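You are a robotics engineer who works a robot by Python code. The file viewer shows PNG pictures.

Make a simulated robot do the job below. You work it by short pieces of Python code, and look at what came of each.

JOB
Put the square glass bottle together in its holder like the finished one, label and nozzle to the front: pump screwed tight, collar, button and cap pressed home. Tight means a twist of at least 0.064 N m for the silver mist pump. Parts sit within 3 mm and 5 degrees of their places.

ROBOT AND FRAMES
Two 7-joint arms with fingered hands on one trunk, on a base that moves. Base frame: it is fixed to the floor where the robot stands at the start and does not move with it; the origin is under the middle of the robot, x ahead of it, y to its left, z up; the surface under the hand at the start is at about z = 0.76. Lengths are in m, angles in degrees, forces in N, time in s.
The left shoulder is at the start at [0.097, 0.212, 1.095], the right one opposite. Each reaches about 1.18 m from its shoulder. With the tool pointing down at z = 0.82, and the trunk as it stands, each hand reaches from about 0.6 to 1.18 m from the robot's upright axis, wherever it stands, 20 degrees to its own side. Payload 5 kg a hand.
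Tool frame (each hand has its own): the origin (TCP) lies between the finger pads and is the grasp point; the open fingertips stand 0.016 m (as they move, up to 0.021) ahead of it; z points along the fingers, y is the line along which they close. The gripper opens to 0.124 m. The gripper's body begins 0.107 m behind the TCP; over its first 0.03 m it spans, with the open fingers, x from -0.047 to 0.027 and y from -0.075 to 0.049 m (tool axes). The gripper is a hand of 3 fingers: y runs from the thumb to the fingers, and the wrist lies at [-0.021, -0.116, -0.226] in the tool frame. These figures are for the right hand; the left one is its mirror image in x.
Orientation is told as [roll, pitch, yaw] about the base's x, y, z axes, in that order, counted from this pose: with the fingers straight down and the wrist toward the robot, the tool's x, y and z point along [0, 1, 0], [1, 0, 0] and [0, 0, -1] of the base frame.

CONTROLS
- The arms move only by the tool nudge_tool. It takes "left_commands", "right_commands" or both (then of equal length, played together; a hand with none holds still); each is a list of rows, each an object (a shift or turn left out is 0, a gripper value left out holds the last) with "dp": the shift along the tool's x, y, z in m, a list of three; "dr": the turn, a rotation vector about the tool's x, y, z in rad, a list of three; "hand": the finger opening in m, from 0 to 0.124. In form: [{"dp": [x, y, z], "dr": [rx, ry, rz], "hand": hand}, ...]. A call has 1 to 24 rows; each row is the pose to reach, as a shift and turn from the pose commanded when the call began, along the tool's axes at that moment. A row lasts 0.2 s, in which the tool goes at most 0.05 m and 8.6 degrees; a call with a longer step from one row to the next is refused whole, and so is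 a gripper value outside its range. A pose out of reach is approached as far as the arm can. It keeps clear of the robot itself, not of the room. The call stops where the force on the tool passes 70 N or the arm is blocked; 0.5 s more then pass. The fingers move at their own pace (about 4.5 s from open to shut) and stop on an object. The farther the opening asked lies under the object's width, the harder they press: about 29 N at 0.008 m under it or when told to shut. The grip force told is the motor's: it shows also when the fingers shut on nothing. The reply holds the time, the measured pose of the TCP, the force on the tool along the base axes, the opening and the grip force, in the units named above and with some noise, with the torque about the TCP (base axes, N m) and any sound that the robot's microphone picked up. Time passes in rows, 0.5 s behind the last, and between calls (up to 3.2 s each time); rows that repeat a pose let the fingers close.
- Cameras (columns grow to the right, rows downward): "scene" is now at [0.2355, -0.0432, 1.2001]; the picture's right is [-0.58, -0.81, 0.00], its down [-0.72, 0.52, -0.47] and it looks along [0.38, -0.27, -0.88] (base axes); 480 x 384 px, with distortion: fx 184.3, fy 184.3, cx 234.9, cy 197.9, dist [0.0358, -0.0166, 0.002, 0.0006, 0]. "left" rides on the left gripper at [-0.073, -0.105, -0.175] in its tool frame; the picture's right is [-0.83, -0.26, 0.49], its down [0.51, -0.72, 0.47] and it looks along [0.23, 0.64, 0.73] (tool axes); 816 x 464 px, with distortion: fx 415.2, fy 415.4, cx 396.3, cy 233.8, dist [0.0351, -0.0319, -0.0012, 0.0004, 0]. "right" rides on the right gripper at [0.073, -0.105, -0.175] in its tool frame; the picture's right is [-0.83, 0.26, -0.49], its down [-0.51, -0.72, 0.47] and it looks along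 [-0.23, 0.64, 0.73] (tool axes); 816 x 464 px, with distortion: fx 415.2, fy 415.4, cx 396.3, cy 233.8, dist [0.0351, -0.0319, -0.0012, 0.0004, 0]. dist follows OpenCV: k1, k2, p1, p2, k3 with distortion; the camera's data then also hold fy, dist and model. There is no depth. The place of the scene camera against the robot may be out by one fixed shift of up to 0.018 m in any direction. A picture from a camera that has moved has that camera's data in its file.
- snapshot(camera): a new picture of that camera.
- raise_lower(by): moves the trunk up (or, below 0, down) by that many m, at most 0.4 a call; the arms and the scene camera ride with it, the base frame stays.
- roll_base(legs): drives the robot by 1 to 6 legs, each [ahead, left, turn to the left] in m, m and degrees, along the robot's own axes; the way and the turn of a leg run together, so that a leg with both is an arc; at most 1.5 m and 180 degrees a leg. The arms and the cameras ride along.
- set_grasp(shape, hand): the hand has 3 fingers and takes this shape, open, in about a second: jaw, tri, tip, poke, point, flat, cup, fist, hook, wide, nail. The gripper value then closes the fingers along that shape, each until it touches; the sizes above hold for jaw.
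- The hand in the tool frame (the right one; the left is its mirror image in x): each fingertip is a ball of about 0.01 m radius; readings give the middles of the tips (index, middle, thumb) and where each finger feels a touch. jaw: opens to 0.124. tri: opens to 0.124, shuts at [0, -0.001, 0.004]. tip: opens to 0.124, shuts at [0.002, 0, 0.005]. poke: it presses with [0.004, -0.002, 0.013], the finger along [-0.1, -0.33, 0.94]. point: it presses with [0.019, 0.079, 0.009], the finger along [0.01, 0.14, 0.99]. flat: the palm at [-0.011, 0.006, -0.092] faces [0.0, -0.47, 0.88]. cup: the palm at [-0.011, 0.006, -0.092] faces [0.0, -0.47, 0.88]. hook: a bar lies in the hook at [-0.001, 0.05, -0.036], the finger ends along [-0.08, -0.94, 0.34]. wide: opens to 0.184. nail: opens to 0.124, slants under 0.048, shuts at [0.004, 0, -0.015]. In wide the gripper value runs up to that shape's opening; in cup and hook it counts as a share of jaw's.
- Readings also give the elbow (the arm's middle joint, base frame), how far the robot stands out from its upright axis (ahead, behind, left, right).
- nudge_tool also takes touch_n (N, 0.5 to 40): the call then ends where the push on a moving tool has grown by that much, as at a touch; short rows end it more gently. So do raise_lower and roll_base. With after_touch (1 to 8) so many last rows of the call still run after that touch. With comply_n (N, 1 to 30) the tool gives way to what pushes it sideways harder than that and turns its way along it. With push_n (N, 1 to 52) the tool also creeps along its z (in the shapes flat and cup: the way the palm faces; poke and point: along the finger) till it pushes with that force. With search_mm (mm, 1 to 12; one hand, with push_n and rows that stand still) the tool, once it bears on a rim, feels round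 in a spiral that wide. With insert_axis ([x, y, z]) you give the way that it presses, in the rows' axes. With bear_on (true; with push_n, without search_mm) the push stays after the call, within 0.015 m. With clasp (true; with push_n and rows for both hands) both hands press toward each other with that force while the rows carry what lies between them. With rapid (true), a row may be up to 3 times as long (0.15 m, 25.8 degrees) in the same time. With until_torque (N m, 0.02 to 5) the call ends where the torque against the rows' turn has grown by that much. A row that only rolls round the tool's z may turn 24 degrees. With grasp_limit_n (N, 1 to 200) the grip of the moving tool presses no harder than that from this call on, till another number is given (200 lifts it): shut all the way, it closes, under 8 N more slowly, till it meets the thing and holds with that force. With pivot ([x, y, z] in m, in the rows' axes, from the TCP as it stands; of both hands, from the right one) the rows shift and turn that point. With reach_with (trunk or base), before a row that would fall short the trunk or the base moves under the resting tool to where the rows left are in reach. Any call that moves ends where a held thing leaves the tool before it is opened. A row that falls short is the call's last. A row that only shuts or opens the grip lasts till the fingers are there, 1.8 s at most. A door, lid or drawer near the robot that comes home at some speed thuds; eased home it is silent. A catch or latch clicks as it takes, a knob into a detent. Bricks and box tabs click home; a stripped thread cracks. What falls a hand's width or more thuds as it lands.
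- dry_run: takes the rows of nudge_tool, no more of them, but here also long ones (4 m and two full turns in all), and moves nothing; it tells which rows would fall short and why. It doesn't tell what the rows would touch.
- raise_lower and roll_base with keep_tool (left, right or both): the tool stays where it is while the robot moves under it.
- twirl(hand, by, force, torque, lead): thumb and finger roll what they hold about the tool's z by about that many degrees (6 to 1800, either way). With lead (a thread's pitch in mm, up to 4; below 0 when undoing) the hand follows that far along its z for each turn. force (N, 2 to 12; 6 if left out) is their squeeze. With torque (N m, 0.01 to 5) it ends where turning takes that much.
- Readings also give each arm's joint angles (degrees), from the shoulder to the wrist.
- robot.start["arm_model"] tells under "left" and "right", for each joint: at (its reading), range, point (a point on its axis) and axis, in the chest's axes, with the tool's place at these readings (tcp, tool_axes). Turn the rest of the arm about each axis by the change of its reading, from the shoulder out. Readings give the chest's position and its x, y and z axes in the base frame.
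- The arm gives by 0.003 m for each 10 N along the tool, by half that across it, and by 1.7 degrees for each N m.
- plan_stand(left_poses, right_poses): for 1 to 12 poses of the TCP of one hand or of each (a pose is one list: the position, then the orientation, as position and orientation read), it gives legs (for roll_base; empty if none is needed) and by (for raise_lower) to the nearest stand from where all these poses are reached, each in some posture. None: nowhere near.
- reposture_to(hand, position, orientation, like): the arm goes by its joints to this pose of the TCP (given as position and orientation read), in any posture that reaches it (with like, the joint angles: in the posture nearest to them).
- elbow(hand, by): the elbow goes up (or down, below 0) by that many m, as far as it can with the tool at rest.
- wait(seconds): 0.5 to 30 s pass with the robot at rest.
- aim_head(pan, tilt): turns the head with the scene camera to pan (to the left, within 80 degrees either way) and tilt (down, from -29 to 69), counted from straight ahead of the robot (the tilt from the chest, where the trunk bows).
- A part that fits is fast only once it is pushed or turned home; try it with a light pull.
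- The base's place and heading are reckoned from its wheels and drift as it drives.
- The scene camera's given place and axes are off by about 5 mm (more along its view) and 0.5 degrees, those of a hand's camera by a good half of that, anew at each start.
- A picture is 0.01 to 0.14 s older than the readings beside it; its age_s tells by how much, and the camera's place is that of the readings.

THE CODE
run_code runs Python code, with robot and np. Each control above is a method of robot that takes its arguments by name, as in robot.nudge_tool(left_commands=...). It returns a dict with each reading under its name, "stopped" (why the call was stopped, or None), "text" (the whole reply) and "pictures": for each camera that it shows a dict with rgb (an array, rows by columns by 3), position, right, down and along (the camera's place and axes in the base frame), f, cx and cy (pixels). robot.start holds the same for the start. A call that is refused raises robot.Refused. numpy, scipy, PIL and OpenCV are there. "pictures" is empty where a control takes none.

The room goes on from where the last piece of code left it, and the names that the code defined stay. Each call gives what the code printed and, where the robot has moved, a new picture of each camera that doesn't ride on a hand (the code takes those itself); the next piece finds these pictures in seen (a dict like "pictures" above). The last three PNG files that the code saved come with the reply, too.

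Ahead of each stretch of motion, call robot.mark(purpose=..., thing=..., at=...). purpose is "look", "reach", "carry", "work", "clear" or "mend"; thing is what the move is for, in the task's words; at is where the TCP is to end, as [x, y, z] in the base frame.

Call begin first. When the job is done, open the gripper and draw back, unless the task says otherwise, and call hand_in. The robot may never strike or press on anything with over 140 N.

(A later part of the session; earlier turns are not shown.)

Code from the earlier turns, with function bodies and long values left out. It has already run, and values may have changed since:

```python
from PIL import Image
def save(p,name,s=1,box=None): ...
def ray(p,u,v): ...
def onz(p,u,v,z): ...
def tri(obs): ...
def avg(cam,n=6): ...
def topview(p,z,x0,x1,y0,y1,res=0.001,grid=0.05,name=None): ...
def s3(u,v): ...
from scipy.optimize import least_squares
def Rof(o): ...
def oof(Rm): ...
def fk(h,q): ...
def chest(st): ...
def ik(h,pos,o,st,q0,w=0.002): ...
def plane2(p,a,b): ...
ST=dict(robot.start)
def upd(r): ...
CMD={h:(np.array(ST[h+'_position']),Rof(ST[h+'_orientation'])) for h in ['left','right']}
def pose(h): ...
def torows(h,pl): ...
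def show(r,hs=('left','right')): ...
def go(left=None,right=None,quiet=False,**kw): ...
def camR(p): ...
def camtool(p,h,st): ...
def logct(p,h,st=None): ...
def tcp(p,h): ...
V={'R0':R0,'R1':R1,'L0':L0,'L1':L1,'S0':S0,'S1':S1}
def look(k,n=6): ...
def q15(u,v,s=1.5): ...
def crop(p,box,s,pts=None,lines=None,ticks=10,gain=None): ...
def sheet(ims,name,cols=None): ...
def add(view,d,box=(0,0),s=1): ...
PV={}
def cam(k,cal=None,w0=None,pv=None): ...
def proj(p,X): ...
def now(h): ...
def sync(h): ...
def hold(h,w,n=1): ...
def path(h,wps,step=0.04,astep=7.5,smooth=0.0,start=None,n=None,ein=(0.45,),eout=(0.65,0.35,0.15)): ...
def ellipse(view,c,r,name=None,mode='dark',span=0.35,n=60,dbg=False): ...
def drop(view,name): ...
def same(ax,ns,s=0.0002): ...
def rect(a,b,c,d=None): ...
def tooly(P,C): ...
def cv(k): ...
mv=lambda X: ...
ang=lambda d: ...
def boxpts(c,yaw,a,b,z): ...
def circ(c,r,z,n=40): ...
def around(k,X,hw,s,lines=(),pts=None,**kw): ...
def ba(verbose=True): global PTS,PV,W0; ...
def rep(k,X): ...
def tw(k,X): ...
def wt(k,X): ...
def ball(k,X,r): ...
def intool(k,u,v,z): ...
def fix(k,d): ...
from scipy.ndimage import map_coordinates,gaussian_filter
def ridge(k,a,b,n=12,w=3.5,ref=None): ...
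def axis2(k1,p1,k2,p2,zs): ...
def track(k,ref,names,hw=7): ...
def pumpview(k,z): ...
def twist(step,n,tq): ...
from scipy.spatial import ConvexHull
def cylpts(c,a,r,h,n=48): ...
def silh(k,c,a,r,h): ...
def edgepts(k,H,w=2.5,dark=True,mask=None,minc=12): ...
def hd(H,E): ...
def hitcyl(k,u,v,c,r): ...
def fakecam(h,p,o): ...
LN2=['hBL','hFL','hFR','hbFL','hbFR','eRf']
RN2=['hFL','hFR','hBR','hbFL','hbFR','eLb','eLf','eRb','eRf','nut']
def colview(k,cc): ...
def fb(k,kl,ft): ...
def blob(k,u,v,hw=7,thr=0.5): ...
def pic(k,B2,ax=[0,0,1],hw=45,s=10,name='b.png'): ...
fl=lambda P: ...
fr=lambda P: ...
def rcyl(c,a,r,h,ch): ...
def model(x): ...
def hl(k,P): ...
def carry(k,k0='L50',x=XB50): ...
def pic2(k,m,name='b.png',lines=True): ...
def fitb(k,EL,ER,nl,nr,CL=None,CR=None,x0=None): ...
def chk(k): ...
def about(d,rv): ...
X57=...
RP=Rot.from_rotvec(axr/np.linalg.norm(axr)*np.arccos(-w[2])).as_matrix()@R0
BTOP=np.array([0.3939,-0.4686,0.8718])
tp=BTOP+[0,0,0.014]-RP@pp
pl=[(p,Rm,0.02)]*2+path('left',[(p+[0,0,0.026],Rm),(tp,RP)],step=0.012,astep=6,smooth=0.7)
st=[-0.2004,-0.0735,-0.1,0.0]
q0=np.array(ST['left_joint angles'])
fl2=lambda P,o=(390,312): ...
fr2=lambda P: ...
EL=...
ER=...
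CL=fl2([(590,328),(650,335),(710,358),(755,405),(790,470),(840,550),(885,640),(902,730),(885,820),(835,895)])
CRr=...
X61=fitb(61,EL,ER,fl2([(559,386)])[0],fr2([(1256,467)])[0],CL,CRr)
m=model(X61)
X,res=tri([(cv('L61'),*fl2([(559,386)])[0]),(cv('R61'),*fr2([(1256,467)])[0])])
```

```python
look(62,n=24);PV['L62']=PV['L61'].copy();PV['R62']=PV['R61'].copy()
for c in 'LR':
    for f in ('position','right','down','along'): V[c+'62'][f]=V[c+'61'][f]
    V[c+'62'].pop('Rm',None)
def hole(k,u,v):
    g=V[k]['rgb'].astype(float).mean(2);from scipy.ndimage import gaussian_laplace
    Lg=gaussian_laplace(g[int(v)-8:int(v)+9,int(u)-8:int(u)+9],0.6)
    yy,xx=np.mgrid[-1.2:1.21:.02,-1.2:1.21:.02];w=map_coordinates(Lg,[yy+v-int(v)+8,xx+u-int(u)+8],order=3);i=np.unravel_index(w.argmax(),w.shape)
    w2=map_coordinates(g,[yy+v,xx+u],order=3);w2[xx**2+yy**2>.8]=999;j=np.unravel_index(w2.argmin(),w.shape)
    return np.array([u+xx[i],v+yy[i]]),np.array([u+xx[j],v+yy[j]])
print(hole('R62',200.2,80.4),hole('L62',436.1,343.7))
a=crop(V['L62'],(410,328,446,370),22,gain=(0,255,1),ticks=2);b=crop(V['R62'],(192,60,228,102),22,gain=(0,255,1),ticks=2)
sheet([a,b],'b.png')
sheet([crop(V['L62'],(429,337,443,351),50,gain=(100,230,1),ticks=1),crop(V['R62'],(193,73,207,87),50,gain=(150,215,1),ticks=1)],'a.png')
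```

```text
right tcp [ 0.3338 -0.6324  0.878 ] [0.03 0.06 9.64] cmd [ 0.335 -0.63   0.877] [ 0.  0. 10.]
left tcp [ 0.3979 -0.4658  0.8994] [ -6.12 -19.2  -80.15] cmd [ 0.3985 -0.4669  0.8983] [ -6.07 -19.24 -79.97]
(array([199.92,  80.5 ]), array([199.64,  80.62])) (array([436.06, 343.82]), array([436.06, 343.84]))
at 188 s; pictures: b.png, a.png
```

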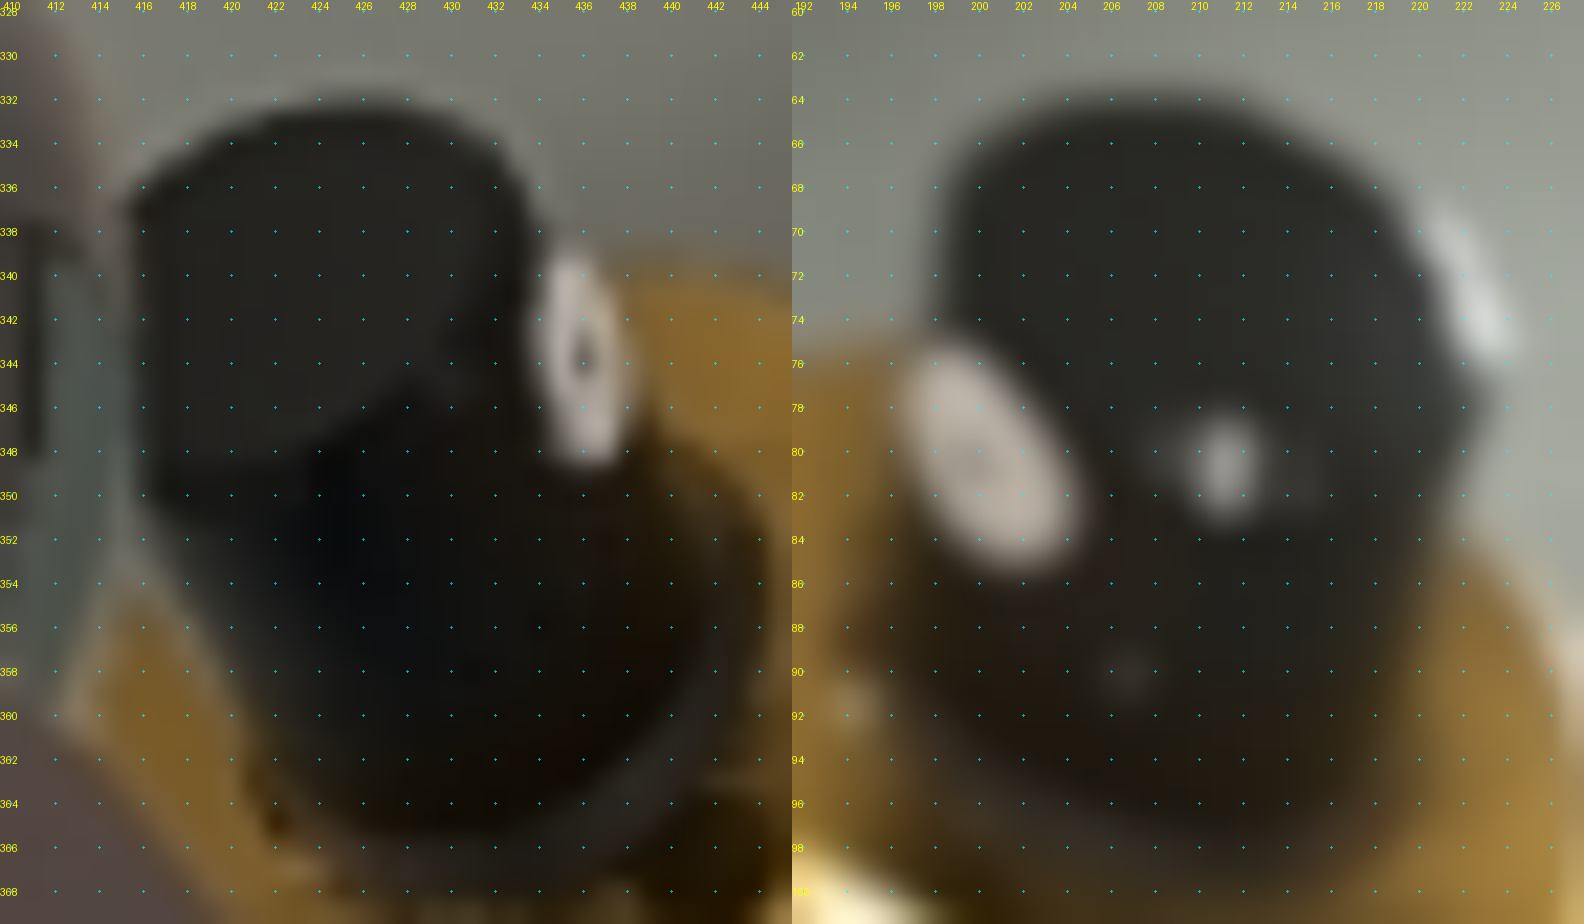

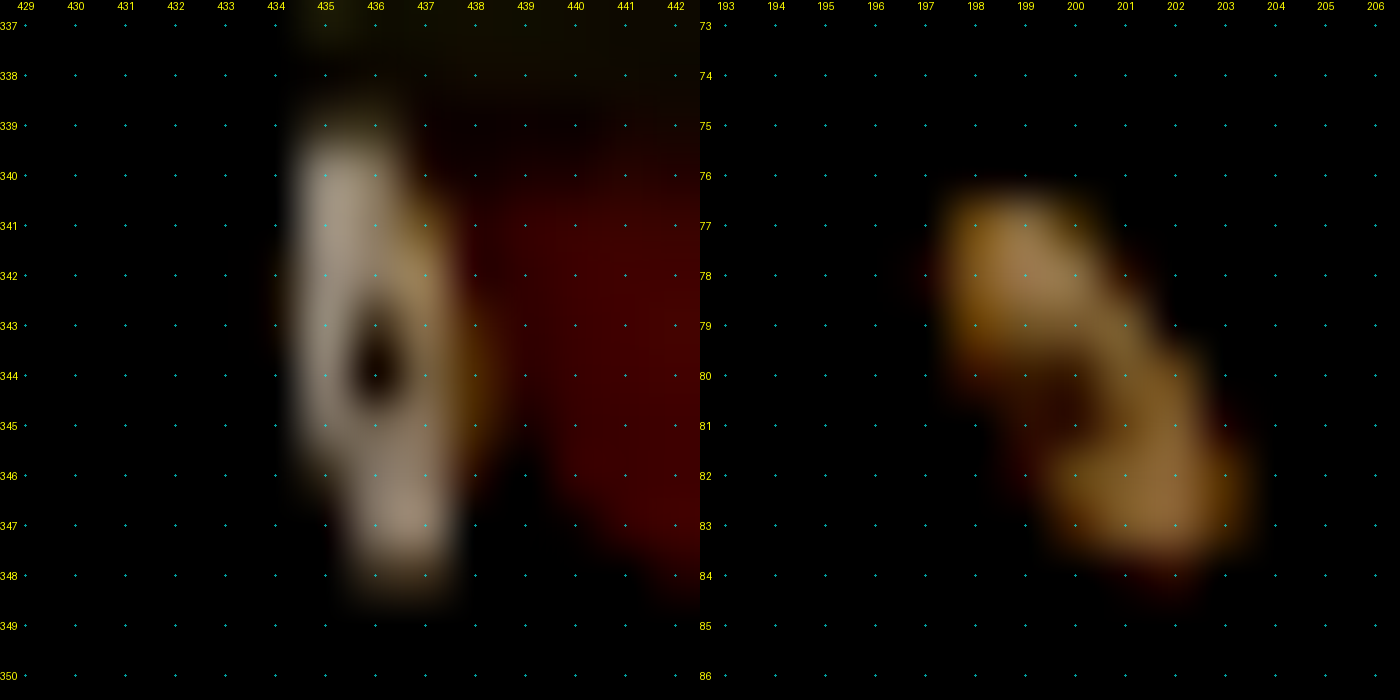

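```python
def bmod(y):
    c=y[:3];a=np.r_[y[3:5],1];a/=np.linalg.norm(a);az=np.radians(y[5]);r_,h_,ch,nh,nr=y[6:11]
    d=np.array([np.cos(az),np.sin(az),0]);d-=a*(a@d);d/=np.linalg.norm(d)
    return rcyl(c,a,r_,h_,ch),c-a*nh+d*nr
maskL=lambda u,v: not(u<416.5 and v<353) and not(u>432 and 337.5<v<350)
maskR=lambda u,v: not(u<200 and 73<v<85) and not(u>219 and 67.5<v<78)
def getE(k,y,mask):
    H=ConvexHull(proj(cv(k),bmod(y)[0]));return edgepts(k,H,w=1.6,dark=True,mask=mask,minc=4)
def fitB(kl,kr,y0,nl,nr,fixtilt=None,masks=(maskL,maskR),verbose=True):
    y=y0.copy()
    for it in range(2):
        EE={kl:getE(kl,y,masks[0]),kr:getE(kr,y,masks[1])}
        def res(y):
            P,n=bmod(y);o=[]
            for j,(k,uv) in enumerate(((kl,nl),(kr,nr))):
                o.append((hd(ConvexHull(proj(cv(k),P)),EE[k])-y[11+j])/0.3);o.append((proj(cv(k),n)[0]-uv)/0.12)
            return np.r_[np.concatenate(o),(y[6:13]-np.array([.0063,.0134,.0008,.004,.0066,0,0]))/[.0002,.0003,.0005,.0005,.0004,.2,.2],y[3:5]/(fixtilt or .2)]
        s=least_squares(res,y,x_scale=np.array([.001]*3+[.02,.02,3]+[.0003]*5+[.3,.3]),loss='soft_l1',f_scale=1.5);y=s.x
    sd=np.sqrt(np.diag(np.linalg.inv(s.jac.T@s.jac)))
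    print('top',y[:3].round(5),'tilt',np.degrees(y[3:5]).round(1),'az',y[5].round(1),'+-',sd[5].round(1),'r,h,ch,nh,nr',(y[6:11]*1000).round(2),'bias',y[11:].round(2),'cost',round(s.cost,1),len(s.fun))
    return y,EE
y0=np.r_[X61[3:9],.0063,.0134,.0008,.004,.0066,0,0]
yf,EE=fitB('L62','R62',y0,[436.1,343.8],[199.9,80.45],fixtilt=.002)
y,EE=fitB('L62','R62',y0,[436.1,343.8],[199.9,80.45]);Y62=y
P,n=bmod(y)
sheet([crop(V['L62'],(410,328,446,370),22,gain=(0,200,.6),ticks=2,lines=[hl('L62',P)],pts=EE['L62']),crop(V['R62'],(192,60,228,102),22,gain=(10,200,.6),ticks=2,lines=[hl('R62',P)],pts=EE['R62'])],'b.png')
```

```text
top [ 0.3937 -0.4684  0.872 ] tilt [-0.  -0.1] az 170.4 +- 0.5 r,h,ch,nh,nr [ 6.38 13.53  0.74  4.29  6.68] bias [ 0.24 -0.04] cost 38.6 94
top [ 0.3933 -0.4687  0.8719] tilt [-3.5 -3.1] az 169.2 +- 0.6 r,h,ch,nh,nr [ 6.31 13.66  0.59  3.91  6.58] bias [-0.01  0.03] cost 17.8 91
at 188 s; pictures: b.png
```

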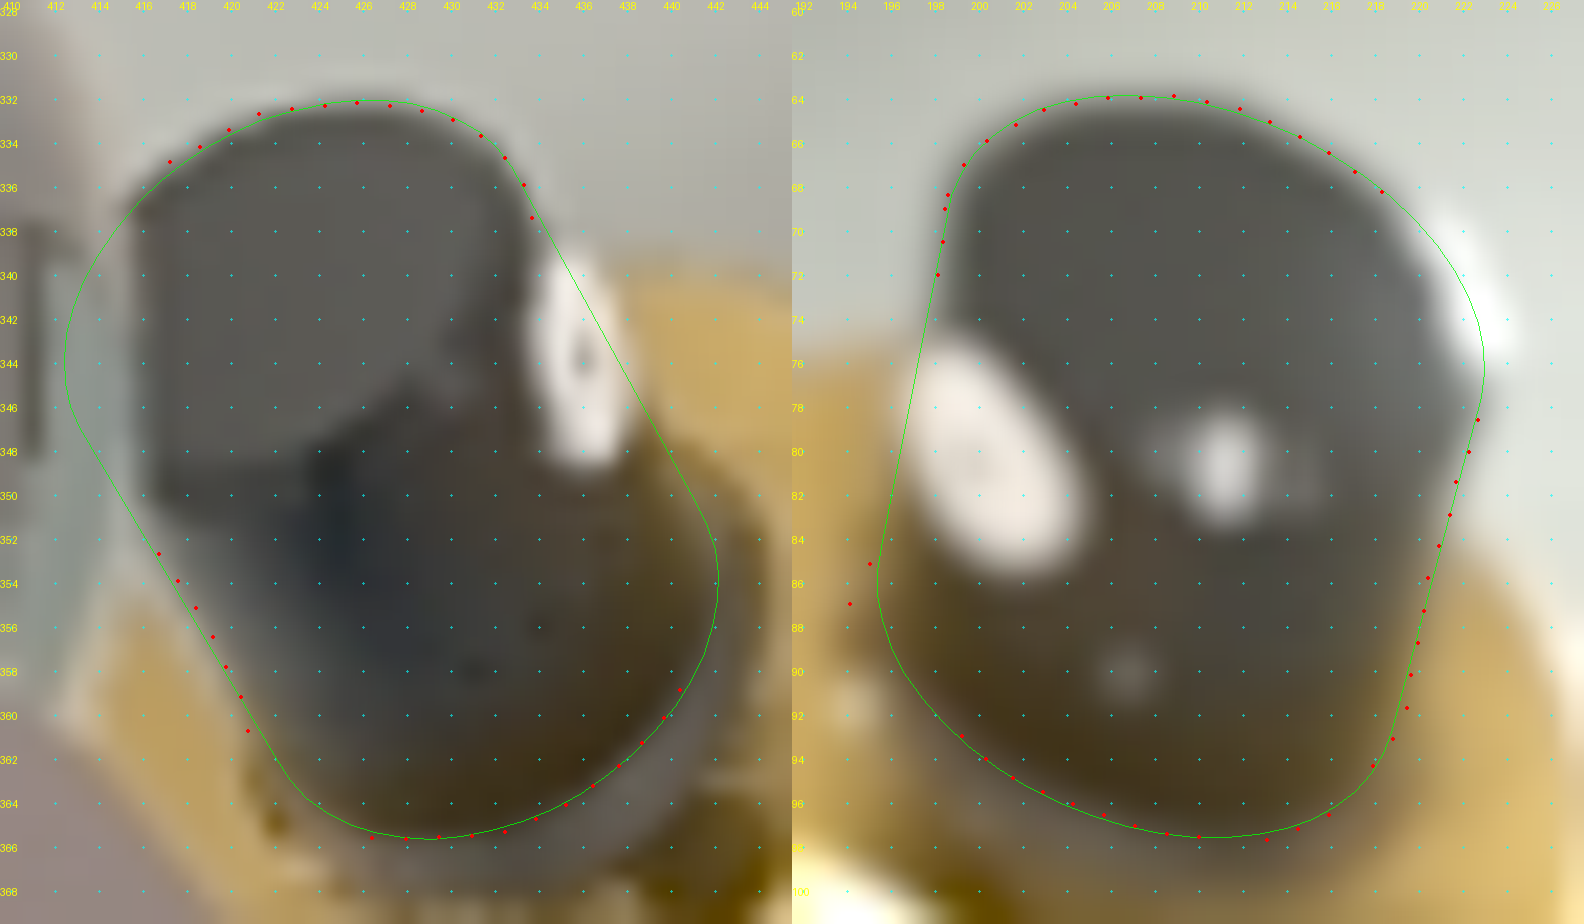

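```python
RB=Rof([0,-3.5,-82]);pc=np.array([-0.0045,0.0,-0.0158]);PC=np.array([0.3939,-0.4684,0.8734])
err=tw('L61',[0,0,0])-CMD['left'][0];print(err)
tg=PC-RB@pc-np.array([0,0.0014,0.0002]);print(tg)
robot.mark(purpose='reach',thing='button',at=[float(v) for v in tg])
pl=path('left',[(tg+[0,0,0.02],RB),(tg,RB)],step=0.012,astep=6,smooth=0.7)
r=go(left=pl,quiet=True);print(r['stopped'],r['left_force'])
look(63);PV['L63']=PV['L57'].copy();track('L63','L53',LN2);track('R63','R50',RN2)
ft=np.array(ST['left_fingertips']);print('pinch centre',tw('L63',pc),tw('L63',pc)-PC,'tips',tw('L63',ft[0]),tw('L63',ft[2]))
P,n=bmod(Y62);m=model(X61);m['but']=P;m['nz']=n;pic2(63,m)
```

```text
[-0.0004  0.0024  0.0004]
[ 0.3985 -0.4701  0.8574]
None [0.0, 0.5, -0.1]
right tcp [ 0.334  -0.6323  0.8779] [0.03 0.07 9.64] cmd [ 0.335 -0.63   0.877] [ 0.  0. 10.]
left tcp [ 0.3976 -0.4687  0.8569] [ -0.36  -3.68 -82.02] cmd [ 0.3985 -0.4701  0.8574] [  0.   -3.5 -82. ]
['hBL', 'hFL', 'hFR', 'hbFL', 'hbFR', 'eRf'] L63 pose fix [ 0.8  0.   0.1  0.3 -0.7  0.5] res [-0.2  0.   0.  -0.1 -0.3  0.   0.2 -0.  -0.1  0.1  0.4  0.1]
['hFL', 'hFR', 'hBR', 'hbFL', 'hbFR', 'eLb', 'eLf', 'eRb', 'eRf', 'nut'] R63 pose fix [-0.4 -0.2 -0.3 -0.5  0.7  0.2] res [-0.   0.1 -0.  -0.1 -0.   0.1 -0.   0.   0.   0.1  0.1  0.  -0.1  0.
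  0.  -0.   0.   0.  -0.  -0. ]
pinch centre [ 0.394  -0.4682  0.8729] [ 0.0001  0.0002 -0.0005] tips [ 0.3963 -0.4887  0.8721] [ 0.3932 -0.4477  0.8724]
at 190 s; pictures: scene, b.png
```

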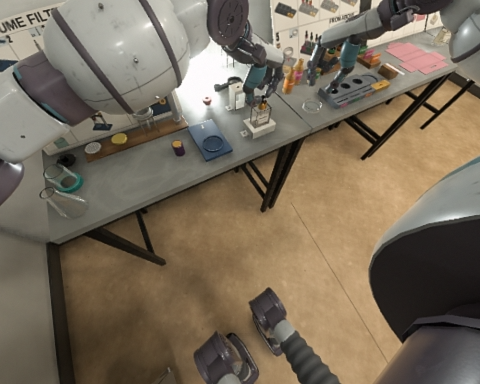

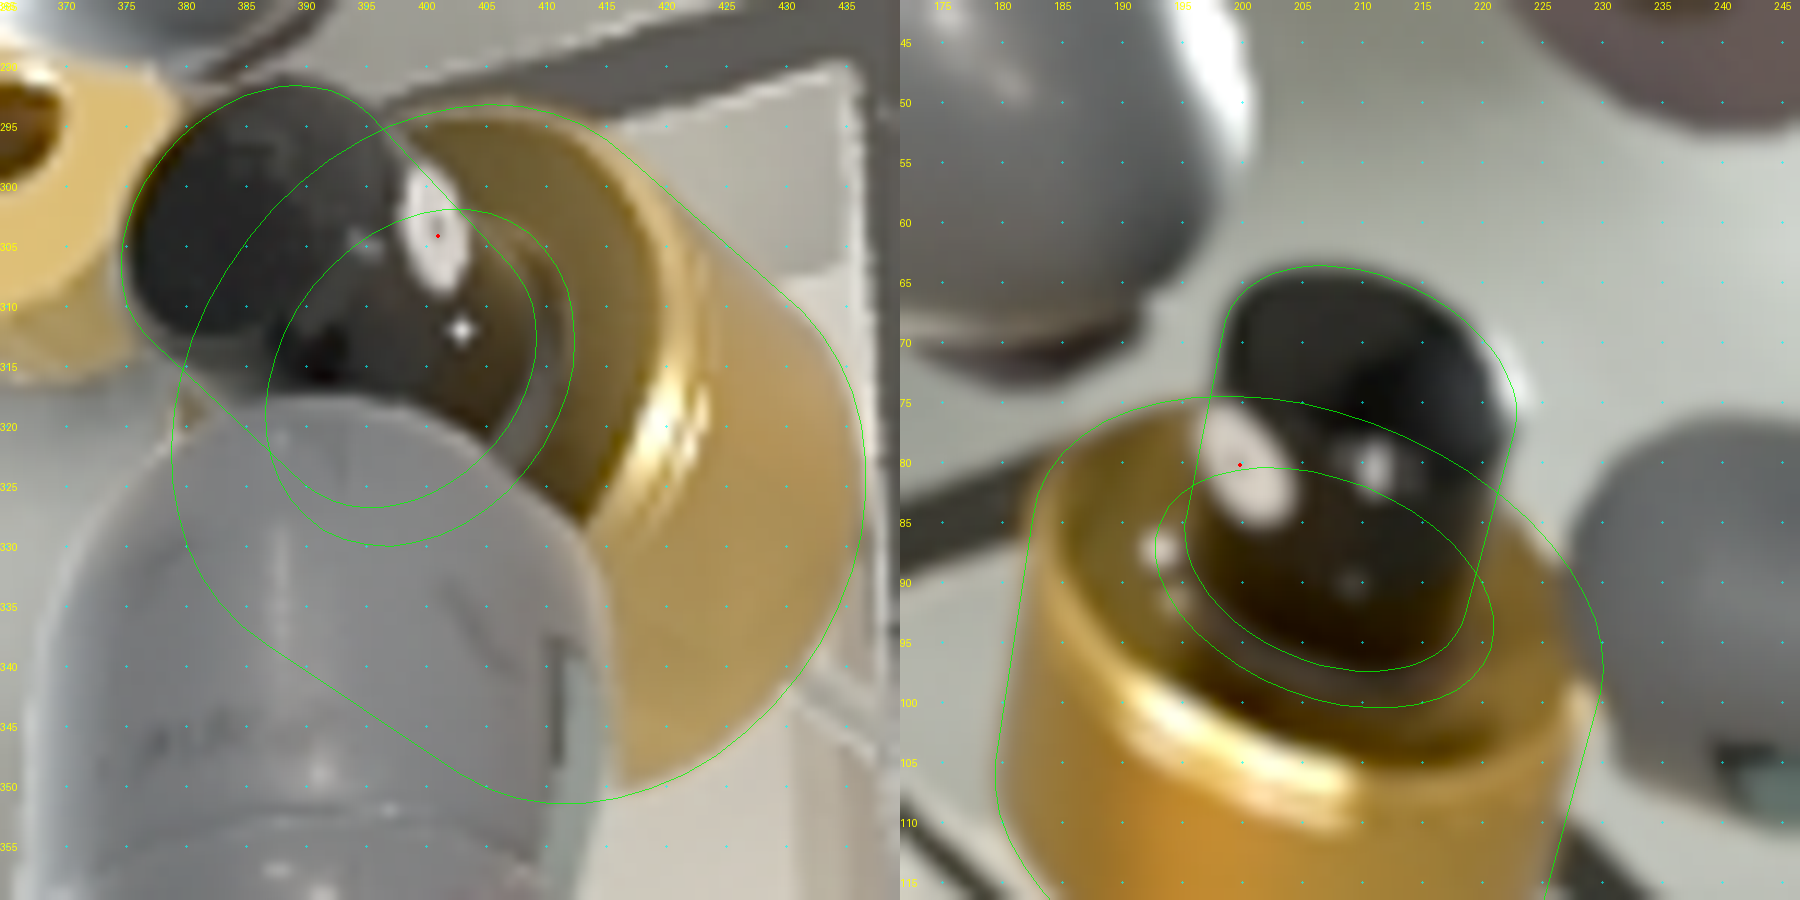

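```python
robot.mark(purpose='work',thing='button',at=[float(v) for v in tg])
p,Rm=CMD['left'];bbt=pc.copy();piv=p+Rm@bbt
pl=[(p,Rm,0.0)]*3+[about([0,0,-0.0006*f],[0,0,3.5*f]) for f in (.25,.6,.9,1)]
r=go(left=pl+[pl[-1]]*2,grasp_limit_n=20)
look(64,n=12);PV['L64']=PV['L63'].copy();track('L64','L63',LN2);track('R64','R50',RN2)
pic2(64,m)
sheet([crop(V['L63'],(380,260,520,440),5,ticks=10),crop(V['L64'],(380,260,520,440),5,ticks=10),crop(V['R63'],(130,55,270,235),5,ticks=10),crop(V['R64'],(130,55,270,235),5,ticks=10)],'a.png',2)
```

```text
t 192.4 stopped: None
   left_position: [0.3977, -0.4697, 0.857]
   left_orientation: [-0.2, -3.6, -78.6]
   left_force: [0.4, -0.6, 0.4]
   left_mean force: [0.2, -0.08, 0.26]
   left_moment: [-0.05, -0.01, -0.05]
   left_width: 0.0074
   left_grip_force: 8.9
   left_shape: nail
   left_fingertips: [[-0.0063, 0.0125, -0.0153], [0.0117, -0.0024, -0.071], [-0.0033, -0.0151, -0.0165]]
   left_touch: [[-0.0055, 0.0058, -0.0154], -, [-0.0036, -0.0073, -0.0162]]
   left_joint angles: [115.5, 0.4, -81.7, 93.4, 70.6, -59.1, 14.9]
   left_elbow: [0.3701, 0.1002, 1.0141]
   left joints allow a turn about the tool's z of: [110.0, -130.0]
   robot x, y, heading: [-0.2005, -0.0735, -0.1]
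   chest position: [-0.1176, -0.0776, 1.1059]
right tcp [ 0.334  -0.6323  0.878 ] [0.03 0.08 9.64] cmd [ 0.335 -0.63   0.877] [ 0.  0. 10.]
left tcp [ 0.3986 -0.4688  0.8556] [ -0.19  -3.56 -78.6 ] cmd [ 0.3985 -0.4698  0.8568] [ -0.   -3.5 -78.5]
['hBL', 'hFL', 'hFR', 'hbFL', 'hbFR', 'eRf'] L64 pose fix [-0.5  0.9  1.1  0.2  0.3 -0.8] res [-0.3 -0.1 -0.2  0.3  0.1  0.1  0.3  0.2 -0.  -0.8  0.2 -0.1]
['hFL', 'hFR', 'hBR', 'hbFL', 'hbFR', 'eLb', 'eLf', 'eRb', 'eRf', 'nut'] R64 pose fix [-0.4 -0.1 -0.4 -0.5  0.7  0. ] res [-0.1  0.   0.  -0.1 -0.1 -0.  -0.   0.  -0.   0.1  0.3  0.1 -0.1  0.
 -0.  -0.  -0.  -0.1 -0.  -0. ]
at 192 s; pictures: scene, b.png, a.png
```

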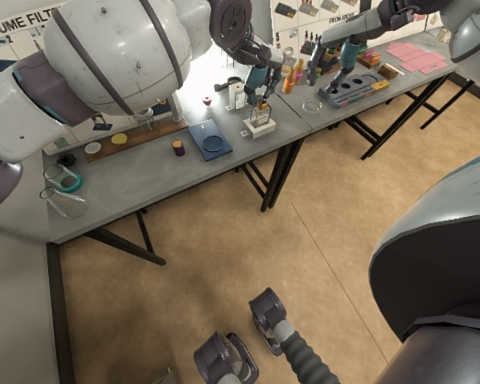

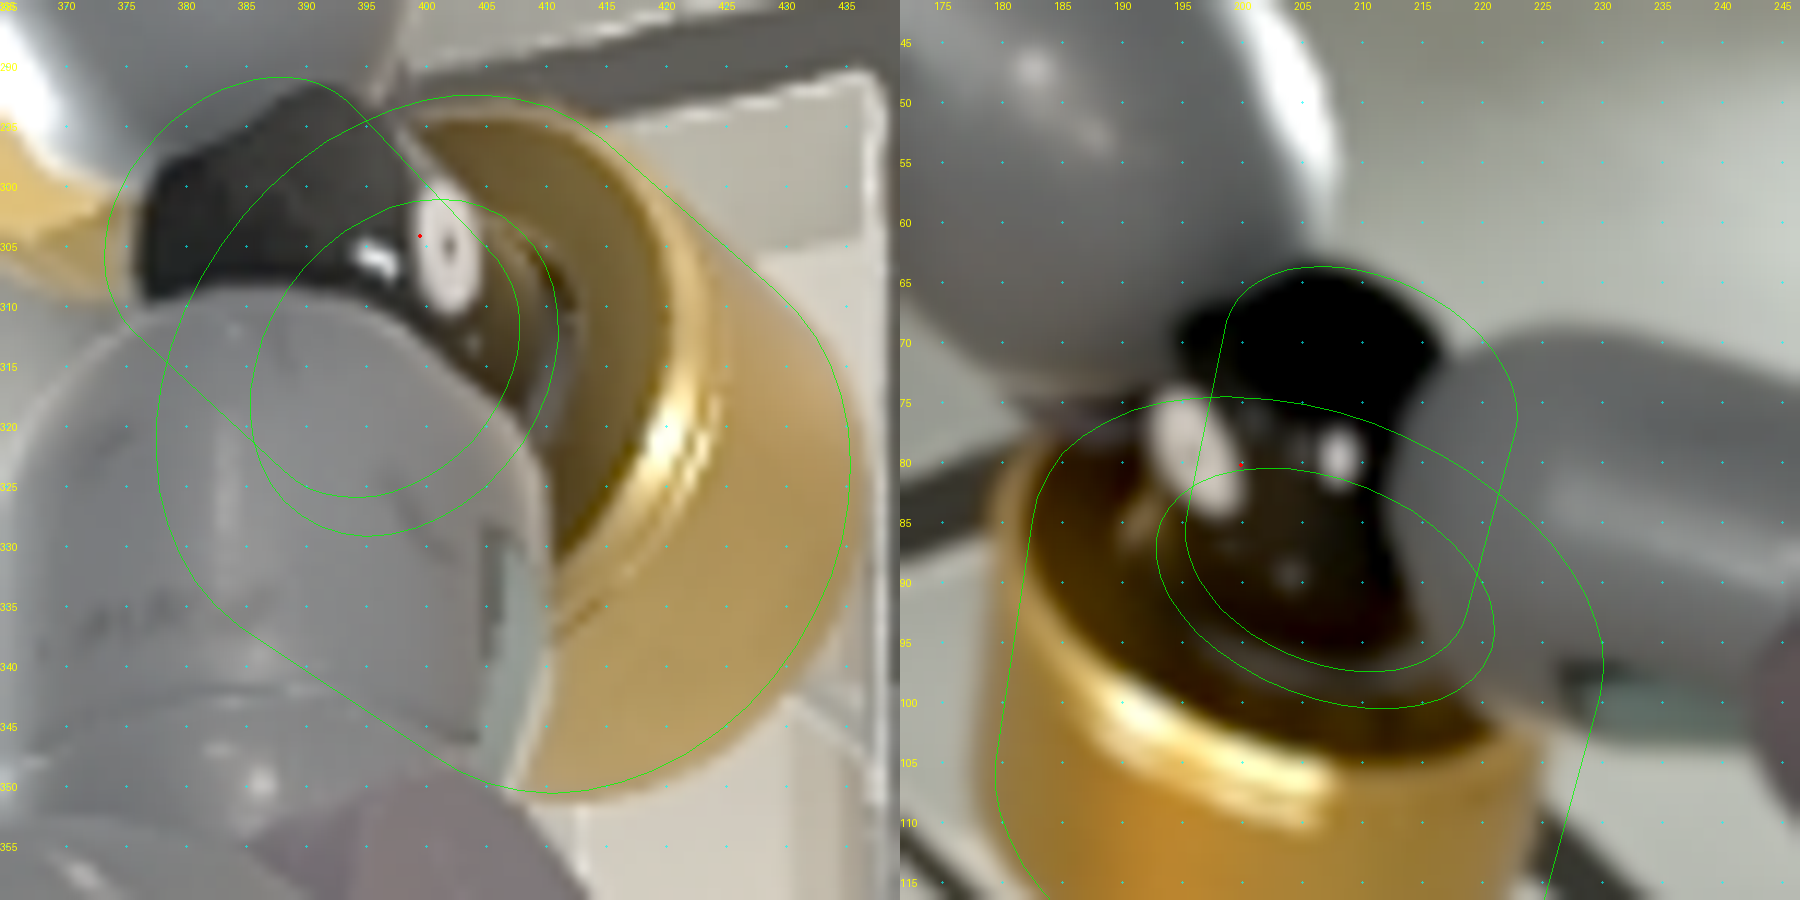

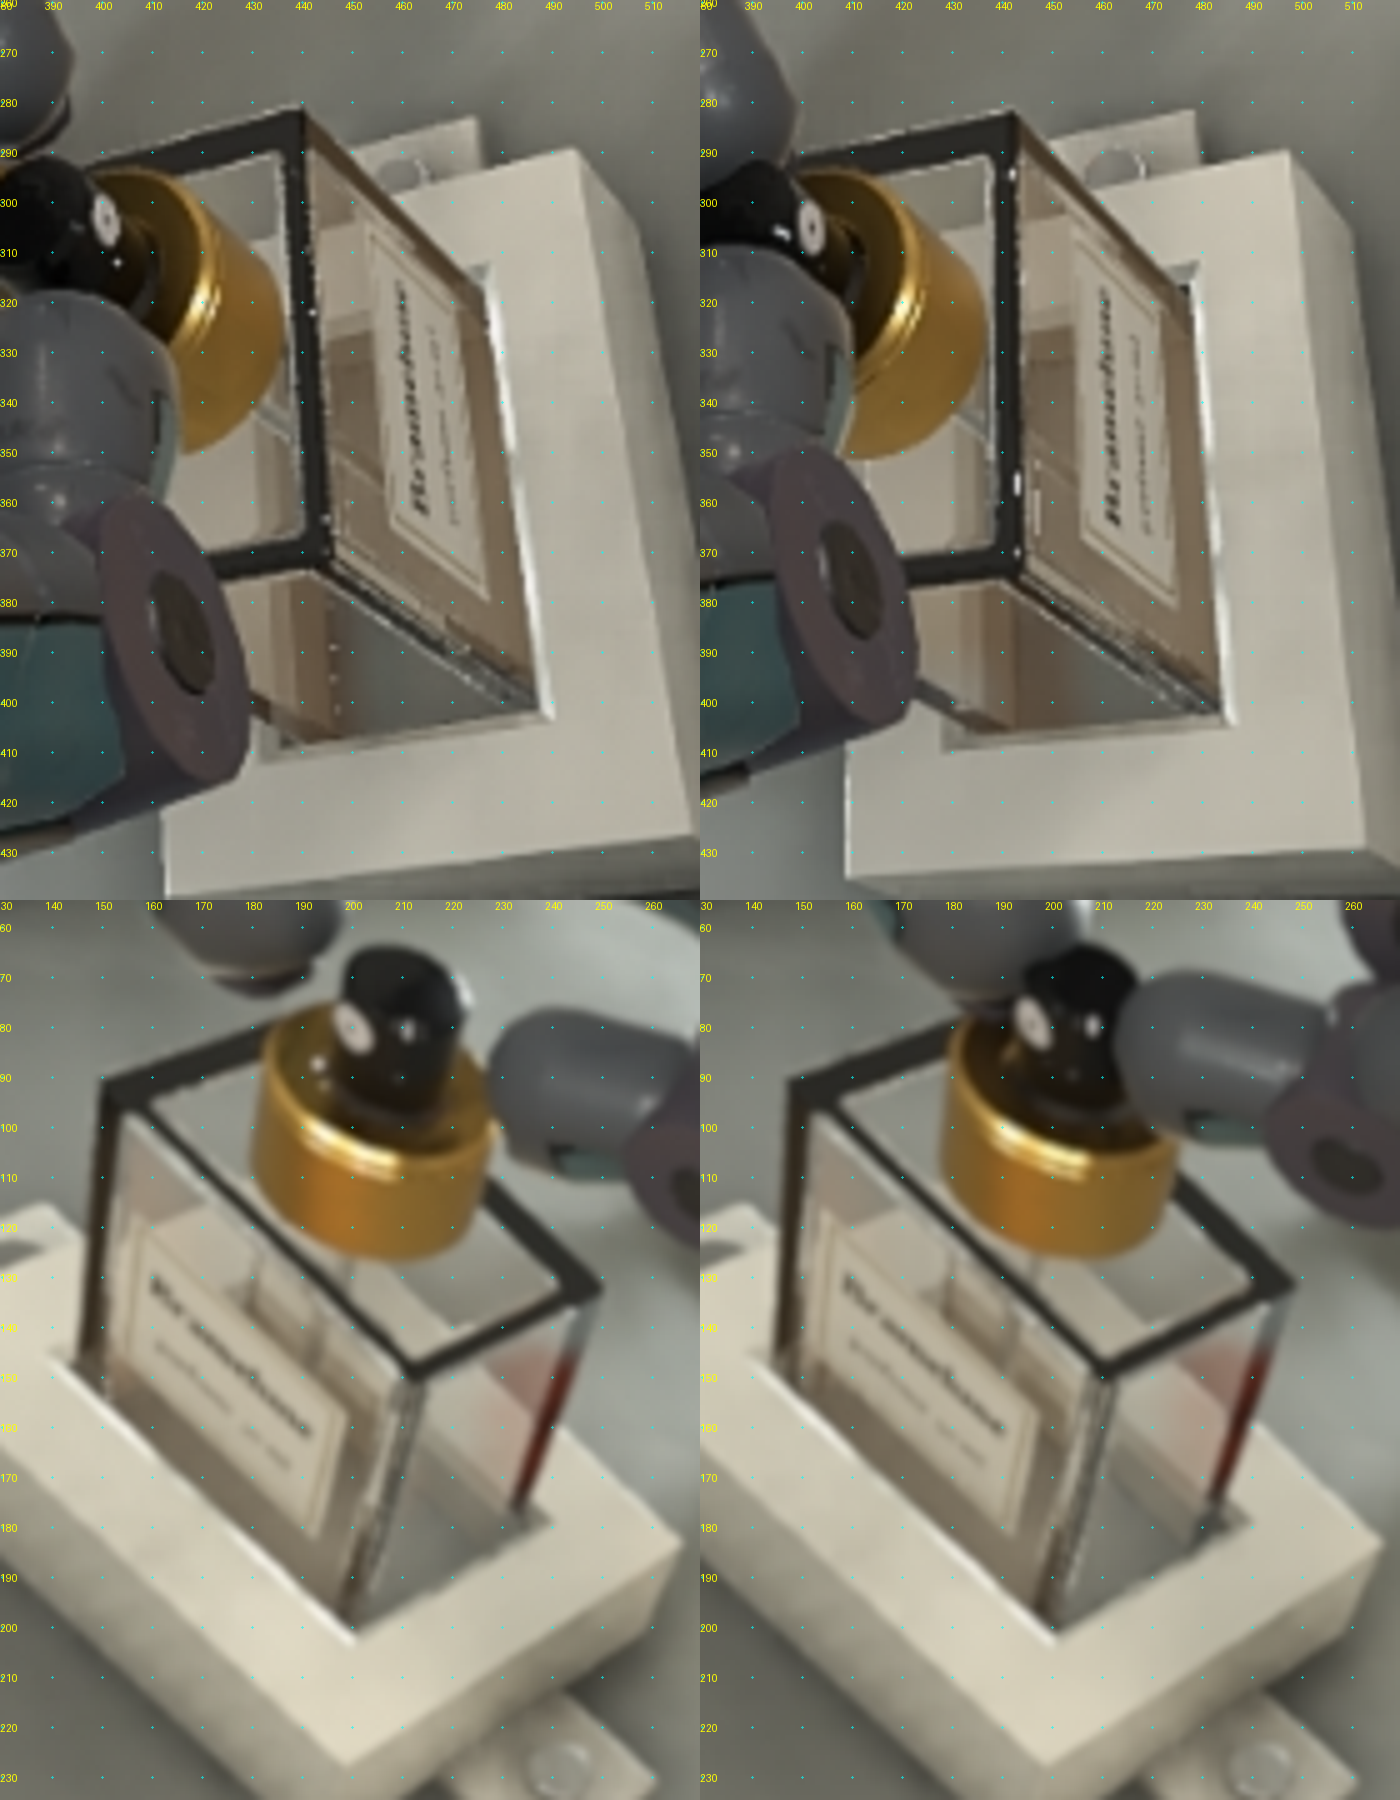

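```python
print(hole('R64',196.0,79.2),hole('L64',401.9,305.1),hole('R63',199.9,80.4),hole('L63',400.9,303.5))
def blobB(k,u,v,hw=8,thr=0.55):
    from scipy.ndimage import label,binary_fill_holes
    g=V[k]['rgb'].astype(float)[int(v)-hw:int(v)+hw+1,int(u)-hw:int(u)+hw+1]@[.299,.587,.114]
    s=10;G=np.array(Image.fromarray(g.astype(np.float32)).resize((g.shape[1]*s,g.shape[0]*s),Image.BICUBIC))
    hi=np.percentile(G[(hw-3)*s:(hw+4)*s,(hw-3)*s:(hw+4)*s],85)
    M=binary_fill_holes(G>hi*thr);lb,n=label(M);M=lb==lb[int((v-int(v)+hw+.5+2)*s),int((u-int(u)+hw+.5+.5)*s)]
    yy,xx=np.nonzero(M);P=np.stack([(xx+.5)/s-.5+int(u)-hw,(yy+.5)/s-.5+int(v)-hw],1)
    w,e=np.linalg.eigh(np.cov(P.T));w=2*np.sqrt(w);return P.mean(0).round(2),w.round(2),round(w[0]/w[1],3),round(ang(e[:,1])%180,1)
for k,uv in (('R62',(199.9,80.4)),('R63',(199.9,80.4)),('R64',(196,79.2)),('L63',(400.9,303.5)),('L64',(401.9,305.1))):
    print(k,blobB(k,*uv,thr=.7),blobB(k,*uv,thr=.78))
for az in (161,165,169,173):
    d=np.array([np.cos(np.radians(az)),np.sin(np.radians(az)),0]);o=[]
    for k in ('R64','L63','L64'):
        q=proj(cv(k),cylpts(X,d,0.0026,0)[0][:-1]);w,e=np.linalg.eigh(np.cov(q.T));o.append((k,round(np.sqrt(w[0]/w[1]),3),round(ang(e[:,1])%180,1)))
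    print(az,o)
sheet([crop(V['L64'],(372,287,418,329),19,gain=(0,200,.6),ticks=2),crop(V['R64'],(188,58,228,100),19,gain=(10,200,.6),ticks=2),crop(V['L63'],(372,287,418,329),19,gain=(0,200,.6),ticks=2),crop(V['R63'],(188,58,228,100),19,gain=(10,200,.6),ticks=2)],'b.png',2)
```

```text
(array([195.98,  79.44]), array([195.86,  79.56])) (array([401.94, 305.06]), array([401.96, 305.06])) (array([199.76,  80.06]), array([199.58,  80.1 ])) (array([400.9 , 303.44]), array([400.94, 303.46]))
R62 (array([200.1,  80.1]), array([2.71, 5.27]), np.float64(0.514), np.float64(56.4)) (array([200.17,  80.14]), array([2.44, 4.95]), np.float64(0.493), np.float64(57.7))
R63 (array([200.  ,  80.08]), array([2.7 , 5.22]), np.float64(0.517), np.float64(56.1)) (array([200.05,  80.1 ]), array([2.45, 4.93]), np.float64(0.497), np.float64(56.4))
R64 (array([196.13,  79.16]), array([2.49, 4.97]), np.float64(0.501), np.float64(63.7)) (array([196.13,  79.13]), array([2.23, 4.71]), np.float64(0.474), np.float64(64.1))
L63 (array([400.75, 303.45]), array([2.31, 4.95]), np.float64(0.467), np.float64(77.4)) (array([400.74, 303.43]), array([2.18, 4.78]), np.float64(0.457), np.float64(76.7))
L64 (array([401.81, 304.88]), array([2.37, 5.21]), np.float64(0.454), np.float64(83.1)) (array([401.8 , 304.87]), array([2.21, 5.  ]), np.float64(0.442), np.float64(82.6))
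161 [('R64', np.float64(0.425), np.float64(70.5)), ('L63', np.float64(0.511), np.float64(86.6)), ('L64', np.float64(0.534), np.float64(90.2))]
165 [('R64', np.float64(0.454), np.float64(67.0)), ('L63', np.float64(0.485), np.float64(82.6)), ('L64', np.float64(0.51), np.float64(86.0))]
169 [('R64', np.float64(0.48), np.float64(63.4)), ('L63', np.float64(0.457), np.float64(78.6)), ('L64', np.float64(0.484), np.float64(81.9))]
173 [('R64', np.float64(0.503), np.float64(59.8)), ('L63', np.float64(0.426), np.float64(74.8)), ('L64', np.float64(0.456), np.float64(78.0))]
at 192 s; pictures: b.png
```

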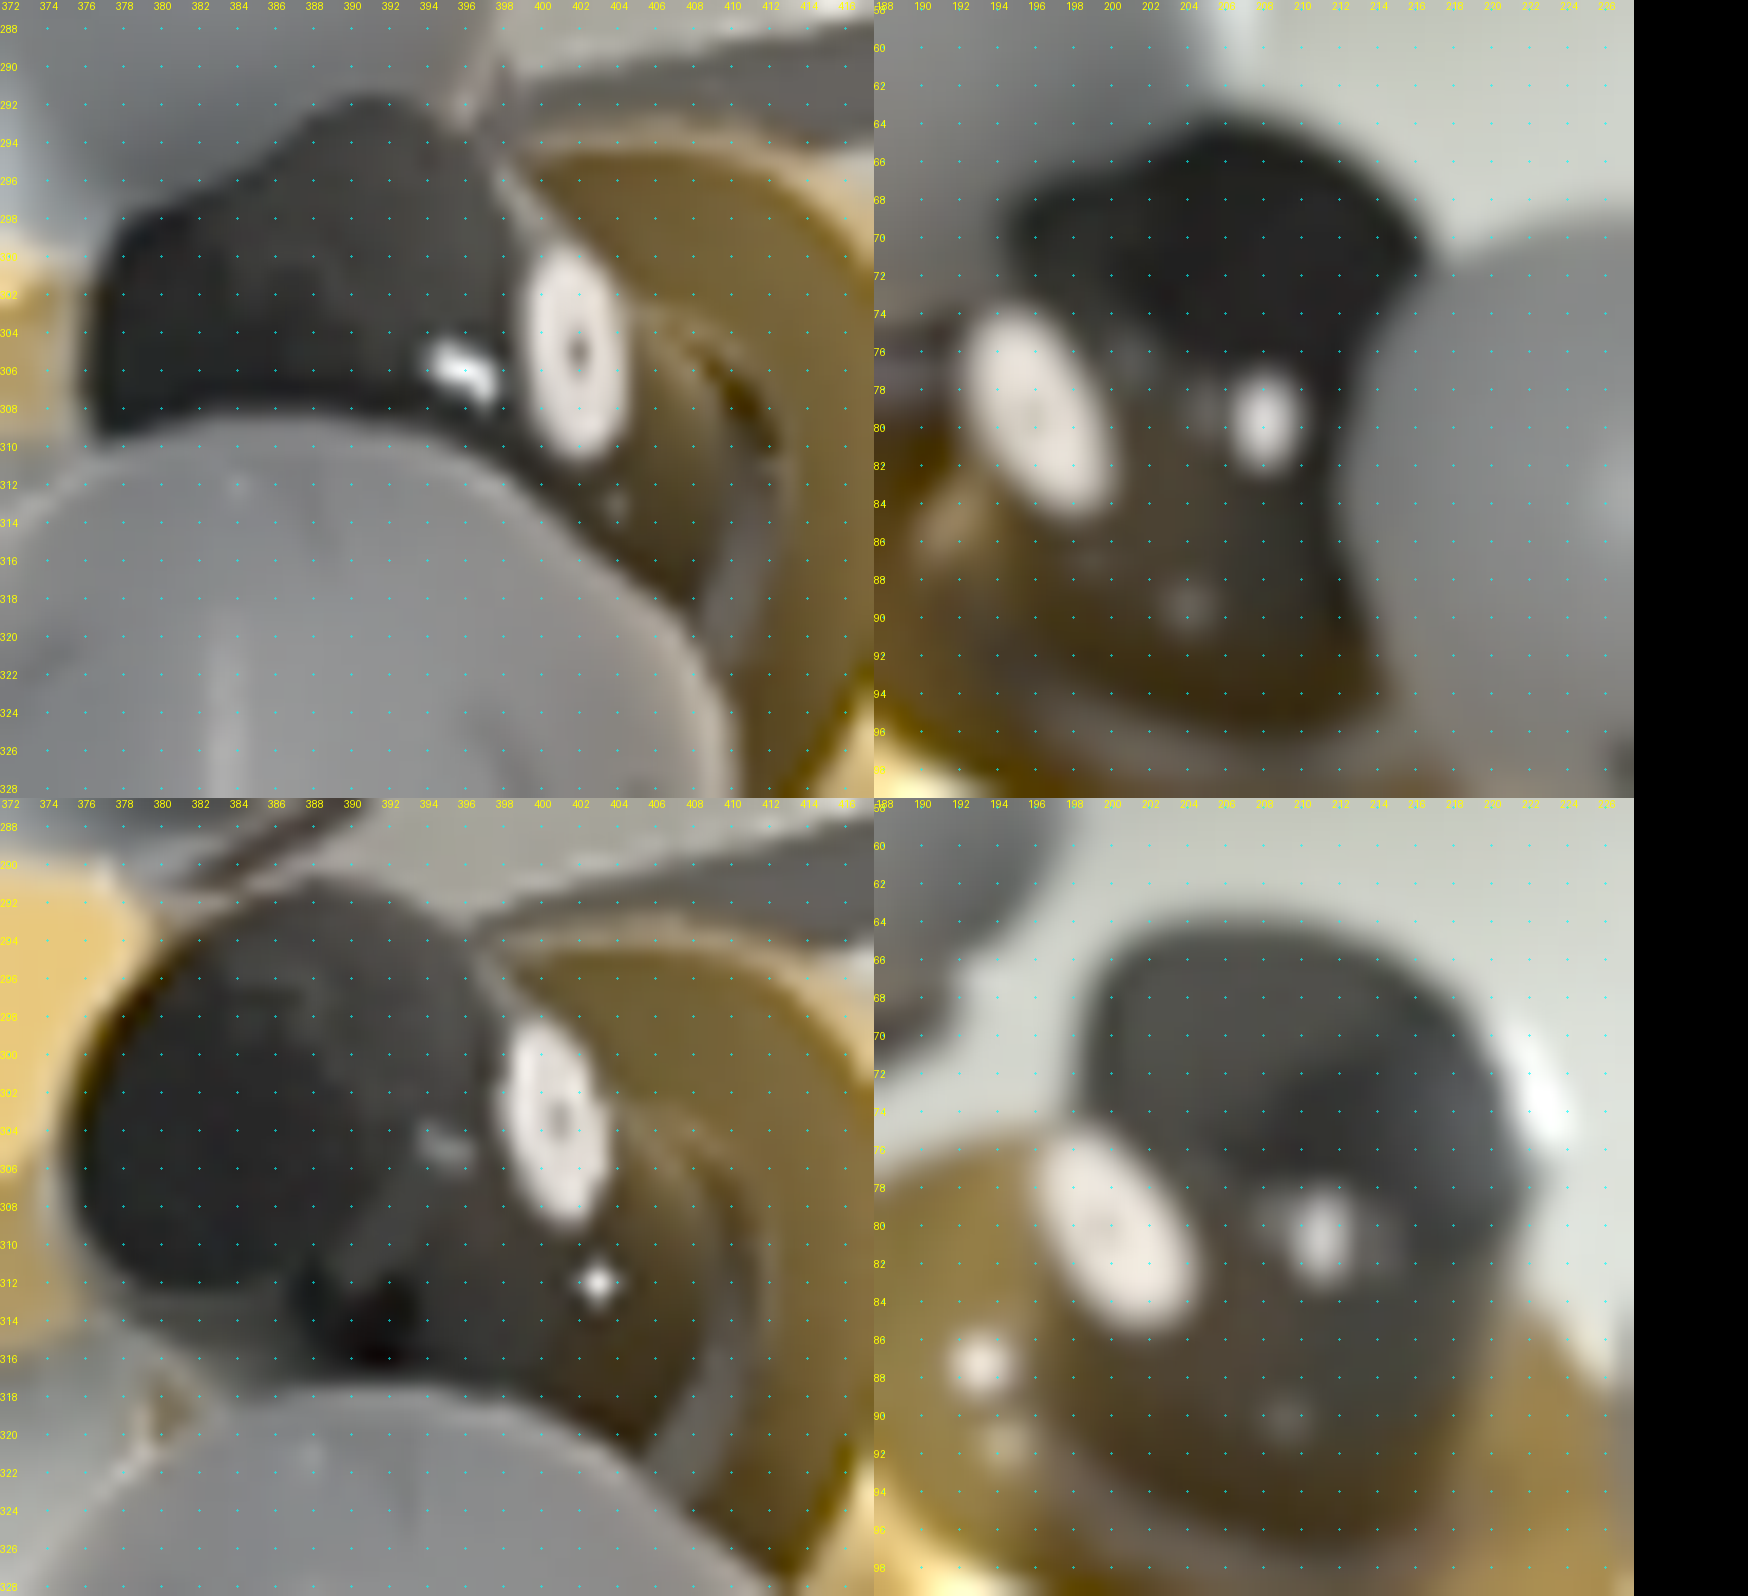

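```python
N63=tri([(cv('L63'),400.9,303.44),(cv('R63'),199.8,80.2)]);N64=tri([(cv('L64'),401.94,305.06),(cv('R64'),195.98,79.44)]);print(N63,N64,(N64[0]-N63[0])*1000)
def spot(k,u,v,hw=3):
    g=V[k]['rgb'].astype(float).mean(2);u0,v0=int(round(u)),int(round(v));w=g[v0-hw:v0+hw+1,u0-hw:u0+hw+1];w=np.clip(w-(w.max()+w.min())/2,0,None);yy,xx=np.mgrid[-hw:hw+1,-hw:hw+1]
    return np.array([u0+(w*xx).sum()/w.sum(),v0+(w*yy).sum()/w.sum()])
print(spot('R62',211,80.6),spot('R63',211,80.6),spot('R64',208,79.5))
t_=np.array([-np.sin(np.radians(170)),np.cos(np.radians(170)),0])*0.0066*np.pi/180
print('px per deg',proj(cv('R64'),N64[0]+t_)-proj(cv('R64'),N64[0]),proj(cv('L64'),N64[0]+t_)-proj(cv('L64'),N64[0]))
dsp=N64[0]-N63[0]+3*t_;print('button shift',dsp*1000)
bbt=wt('L64',Y62[:3]+dsp);print(bbt)
p,Rm=CMD['left'];piv=p+Rm@bbt;back=np.r_[-dsp[:2]+[0.0005,0.0001],0]
pl=[about((back+[0,0,-0.0005])*f,[0,0,6*f]) for f in (.15,.4,.7,.92,1)]
r=go(left=pl+[pl[-1]])
look(65,n=12);PV['L65']=PV['L63'].copy();track('L65','L64',LN2);track('R65','R50',RN2)
sheet([crop(V['L65'],(372,287,418,329),19,gain=(0,200,.6),ticks=2),crop(V['R65'],(188,58,228,100),19,gain=(10,200,.6),ticks=2)],'b.png',2)
sheet([crop(V['L65'],(380,260,520,440),5,ticks=10),crop(V['R65'],(130,55,270,235),5,ticks=10)],'a.png',2)
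```

```text
(array([ 0.3869, -0.4674,  0.868 ]), [array([0.1, 0. ]), array([ 0.1, -0. ])]) (array([ 0.3856, -0.466 ,  0.8681]), [array([0.2, 0. ]), array([ 0.1, -0.1])]) [-1.3457  1.3852  0.0579]
[211.2336  80.6973] [211.0583  80.6227] [208.0672  79.6724]
px per deg [[0.1466 0.1513]] [[ 0.0187 -0.2208]]
button shift [-1.4057  1.0449  0.0579]
[-0.006  -0.0005 -0.0153]
t 193.8 stopped: None
   left_position: [0.4005, -0.469, 0.8566]
   left_orientation: [-0.4, -3.7, -72.5]
   left_force: [0.8, 0.3, 1.0]
   left_moment: [-0.01, -0.02, 0.02]
   left_width: 0.0076
   left_grip_force: 9.5
   left_shape: nail
   left_fingertips: [[-0.0063, 0.0125, -0.0153], [0.0117, -0.0024, -0.071], [-0.0017, -0.0152, -0.0175]]
   left_touch: [[-0.0069, 0.0054, -0.0142], -, [-0.0042, -0.0072, -0.016]]
   left_joint angles: [115.5, 0.3, -82.1, 94.7, 65.6, -60.5, 23.4]
   left_elbow: [0.3701, 0.1002, 1.0141]
   left joints allow a turn about the tool's z of: [110.0, -120.0]
   robot x, y, heading: [-0.2005, -0.0735, -0.1]
   chest position: [-0.1178, -0.0774, 1.1059]
right tcp [ 0.3338 -0.6322  0.8781] [0.01 0.07 9.64] cmd [ 0.335 -0.63   0.877] [ 0.  0. 10.]
left tcp [ 0.3993 -0.4695  0.8569] [ -0.48  -3.68 -72.58] cmd [ 0.4004 -0.4702  0.8563] [  0.   -3.5 -72.5]
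['hBL', 'hFL', 'hFR', 'hbFL', 'hbFR', 'eRf'] L65 pose fix [ 0.8  0.9 -0.8  0.7 -0.3  1.5] res [ 0.2  0.2 -0.   0.2 -0.3  0.1  0.  -0.6  0.4  0.  -0.3  0.2]
['hFL', 'hFR', 'hBR', 'hbFL', 'hbFR', 'eLb', 'eLf', 'eRb', 'eRf', 'nut'] R65 pose fix [-0.4 -0.1 -0.4 -0.3  0.8 -0.1] res [ 0.2 -0.   0.  -0.   0.   0.1 -0.1  0.1 -0.2 -0.1 -0.  -0.  -0.   0.1
 -0.1 -0.1  0.   0.1  0.1 -0.1]
at 194 s; pictures: scene, b.png, a.png
```

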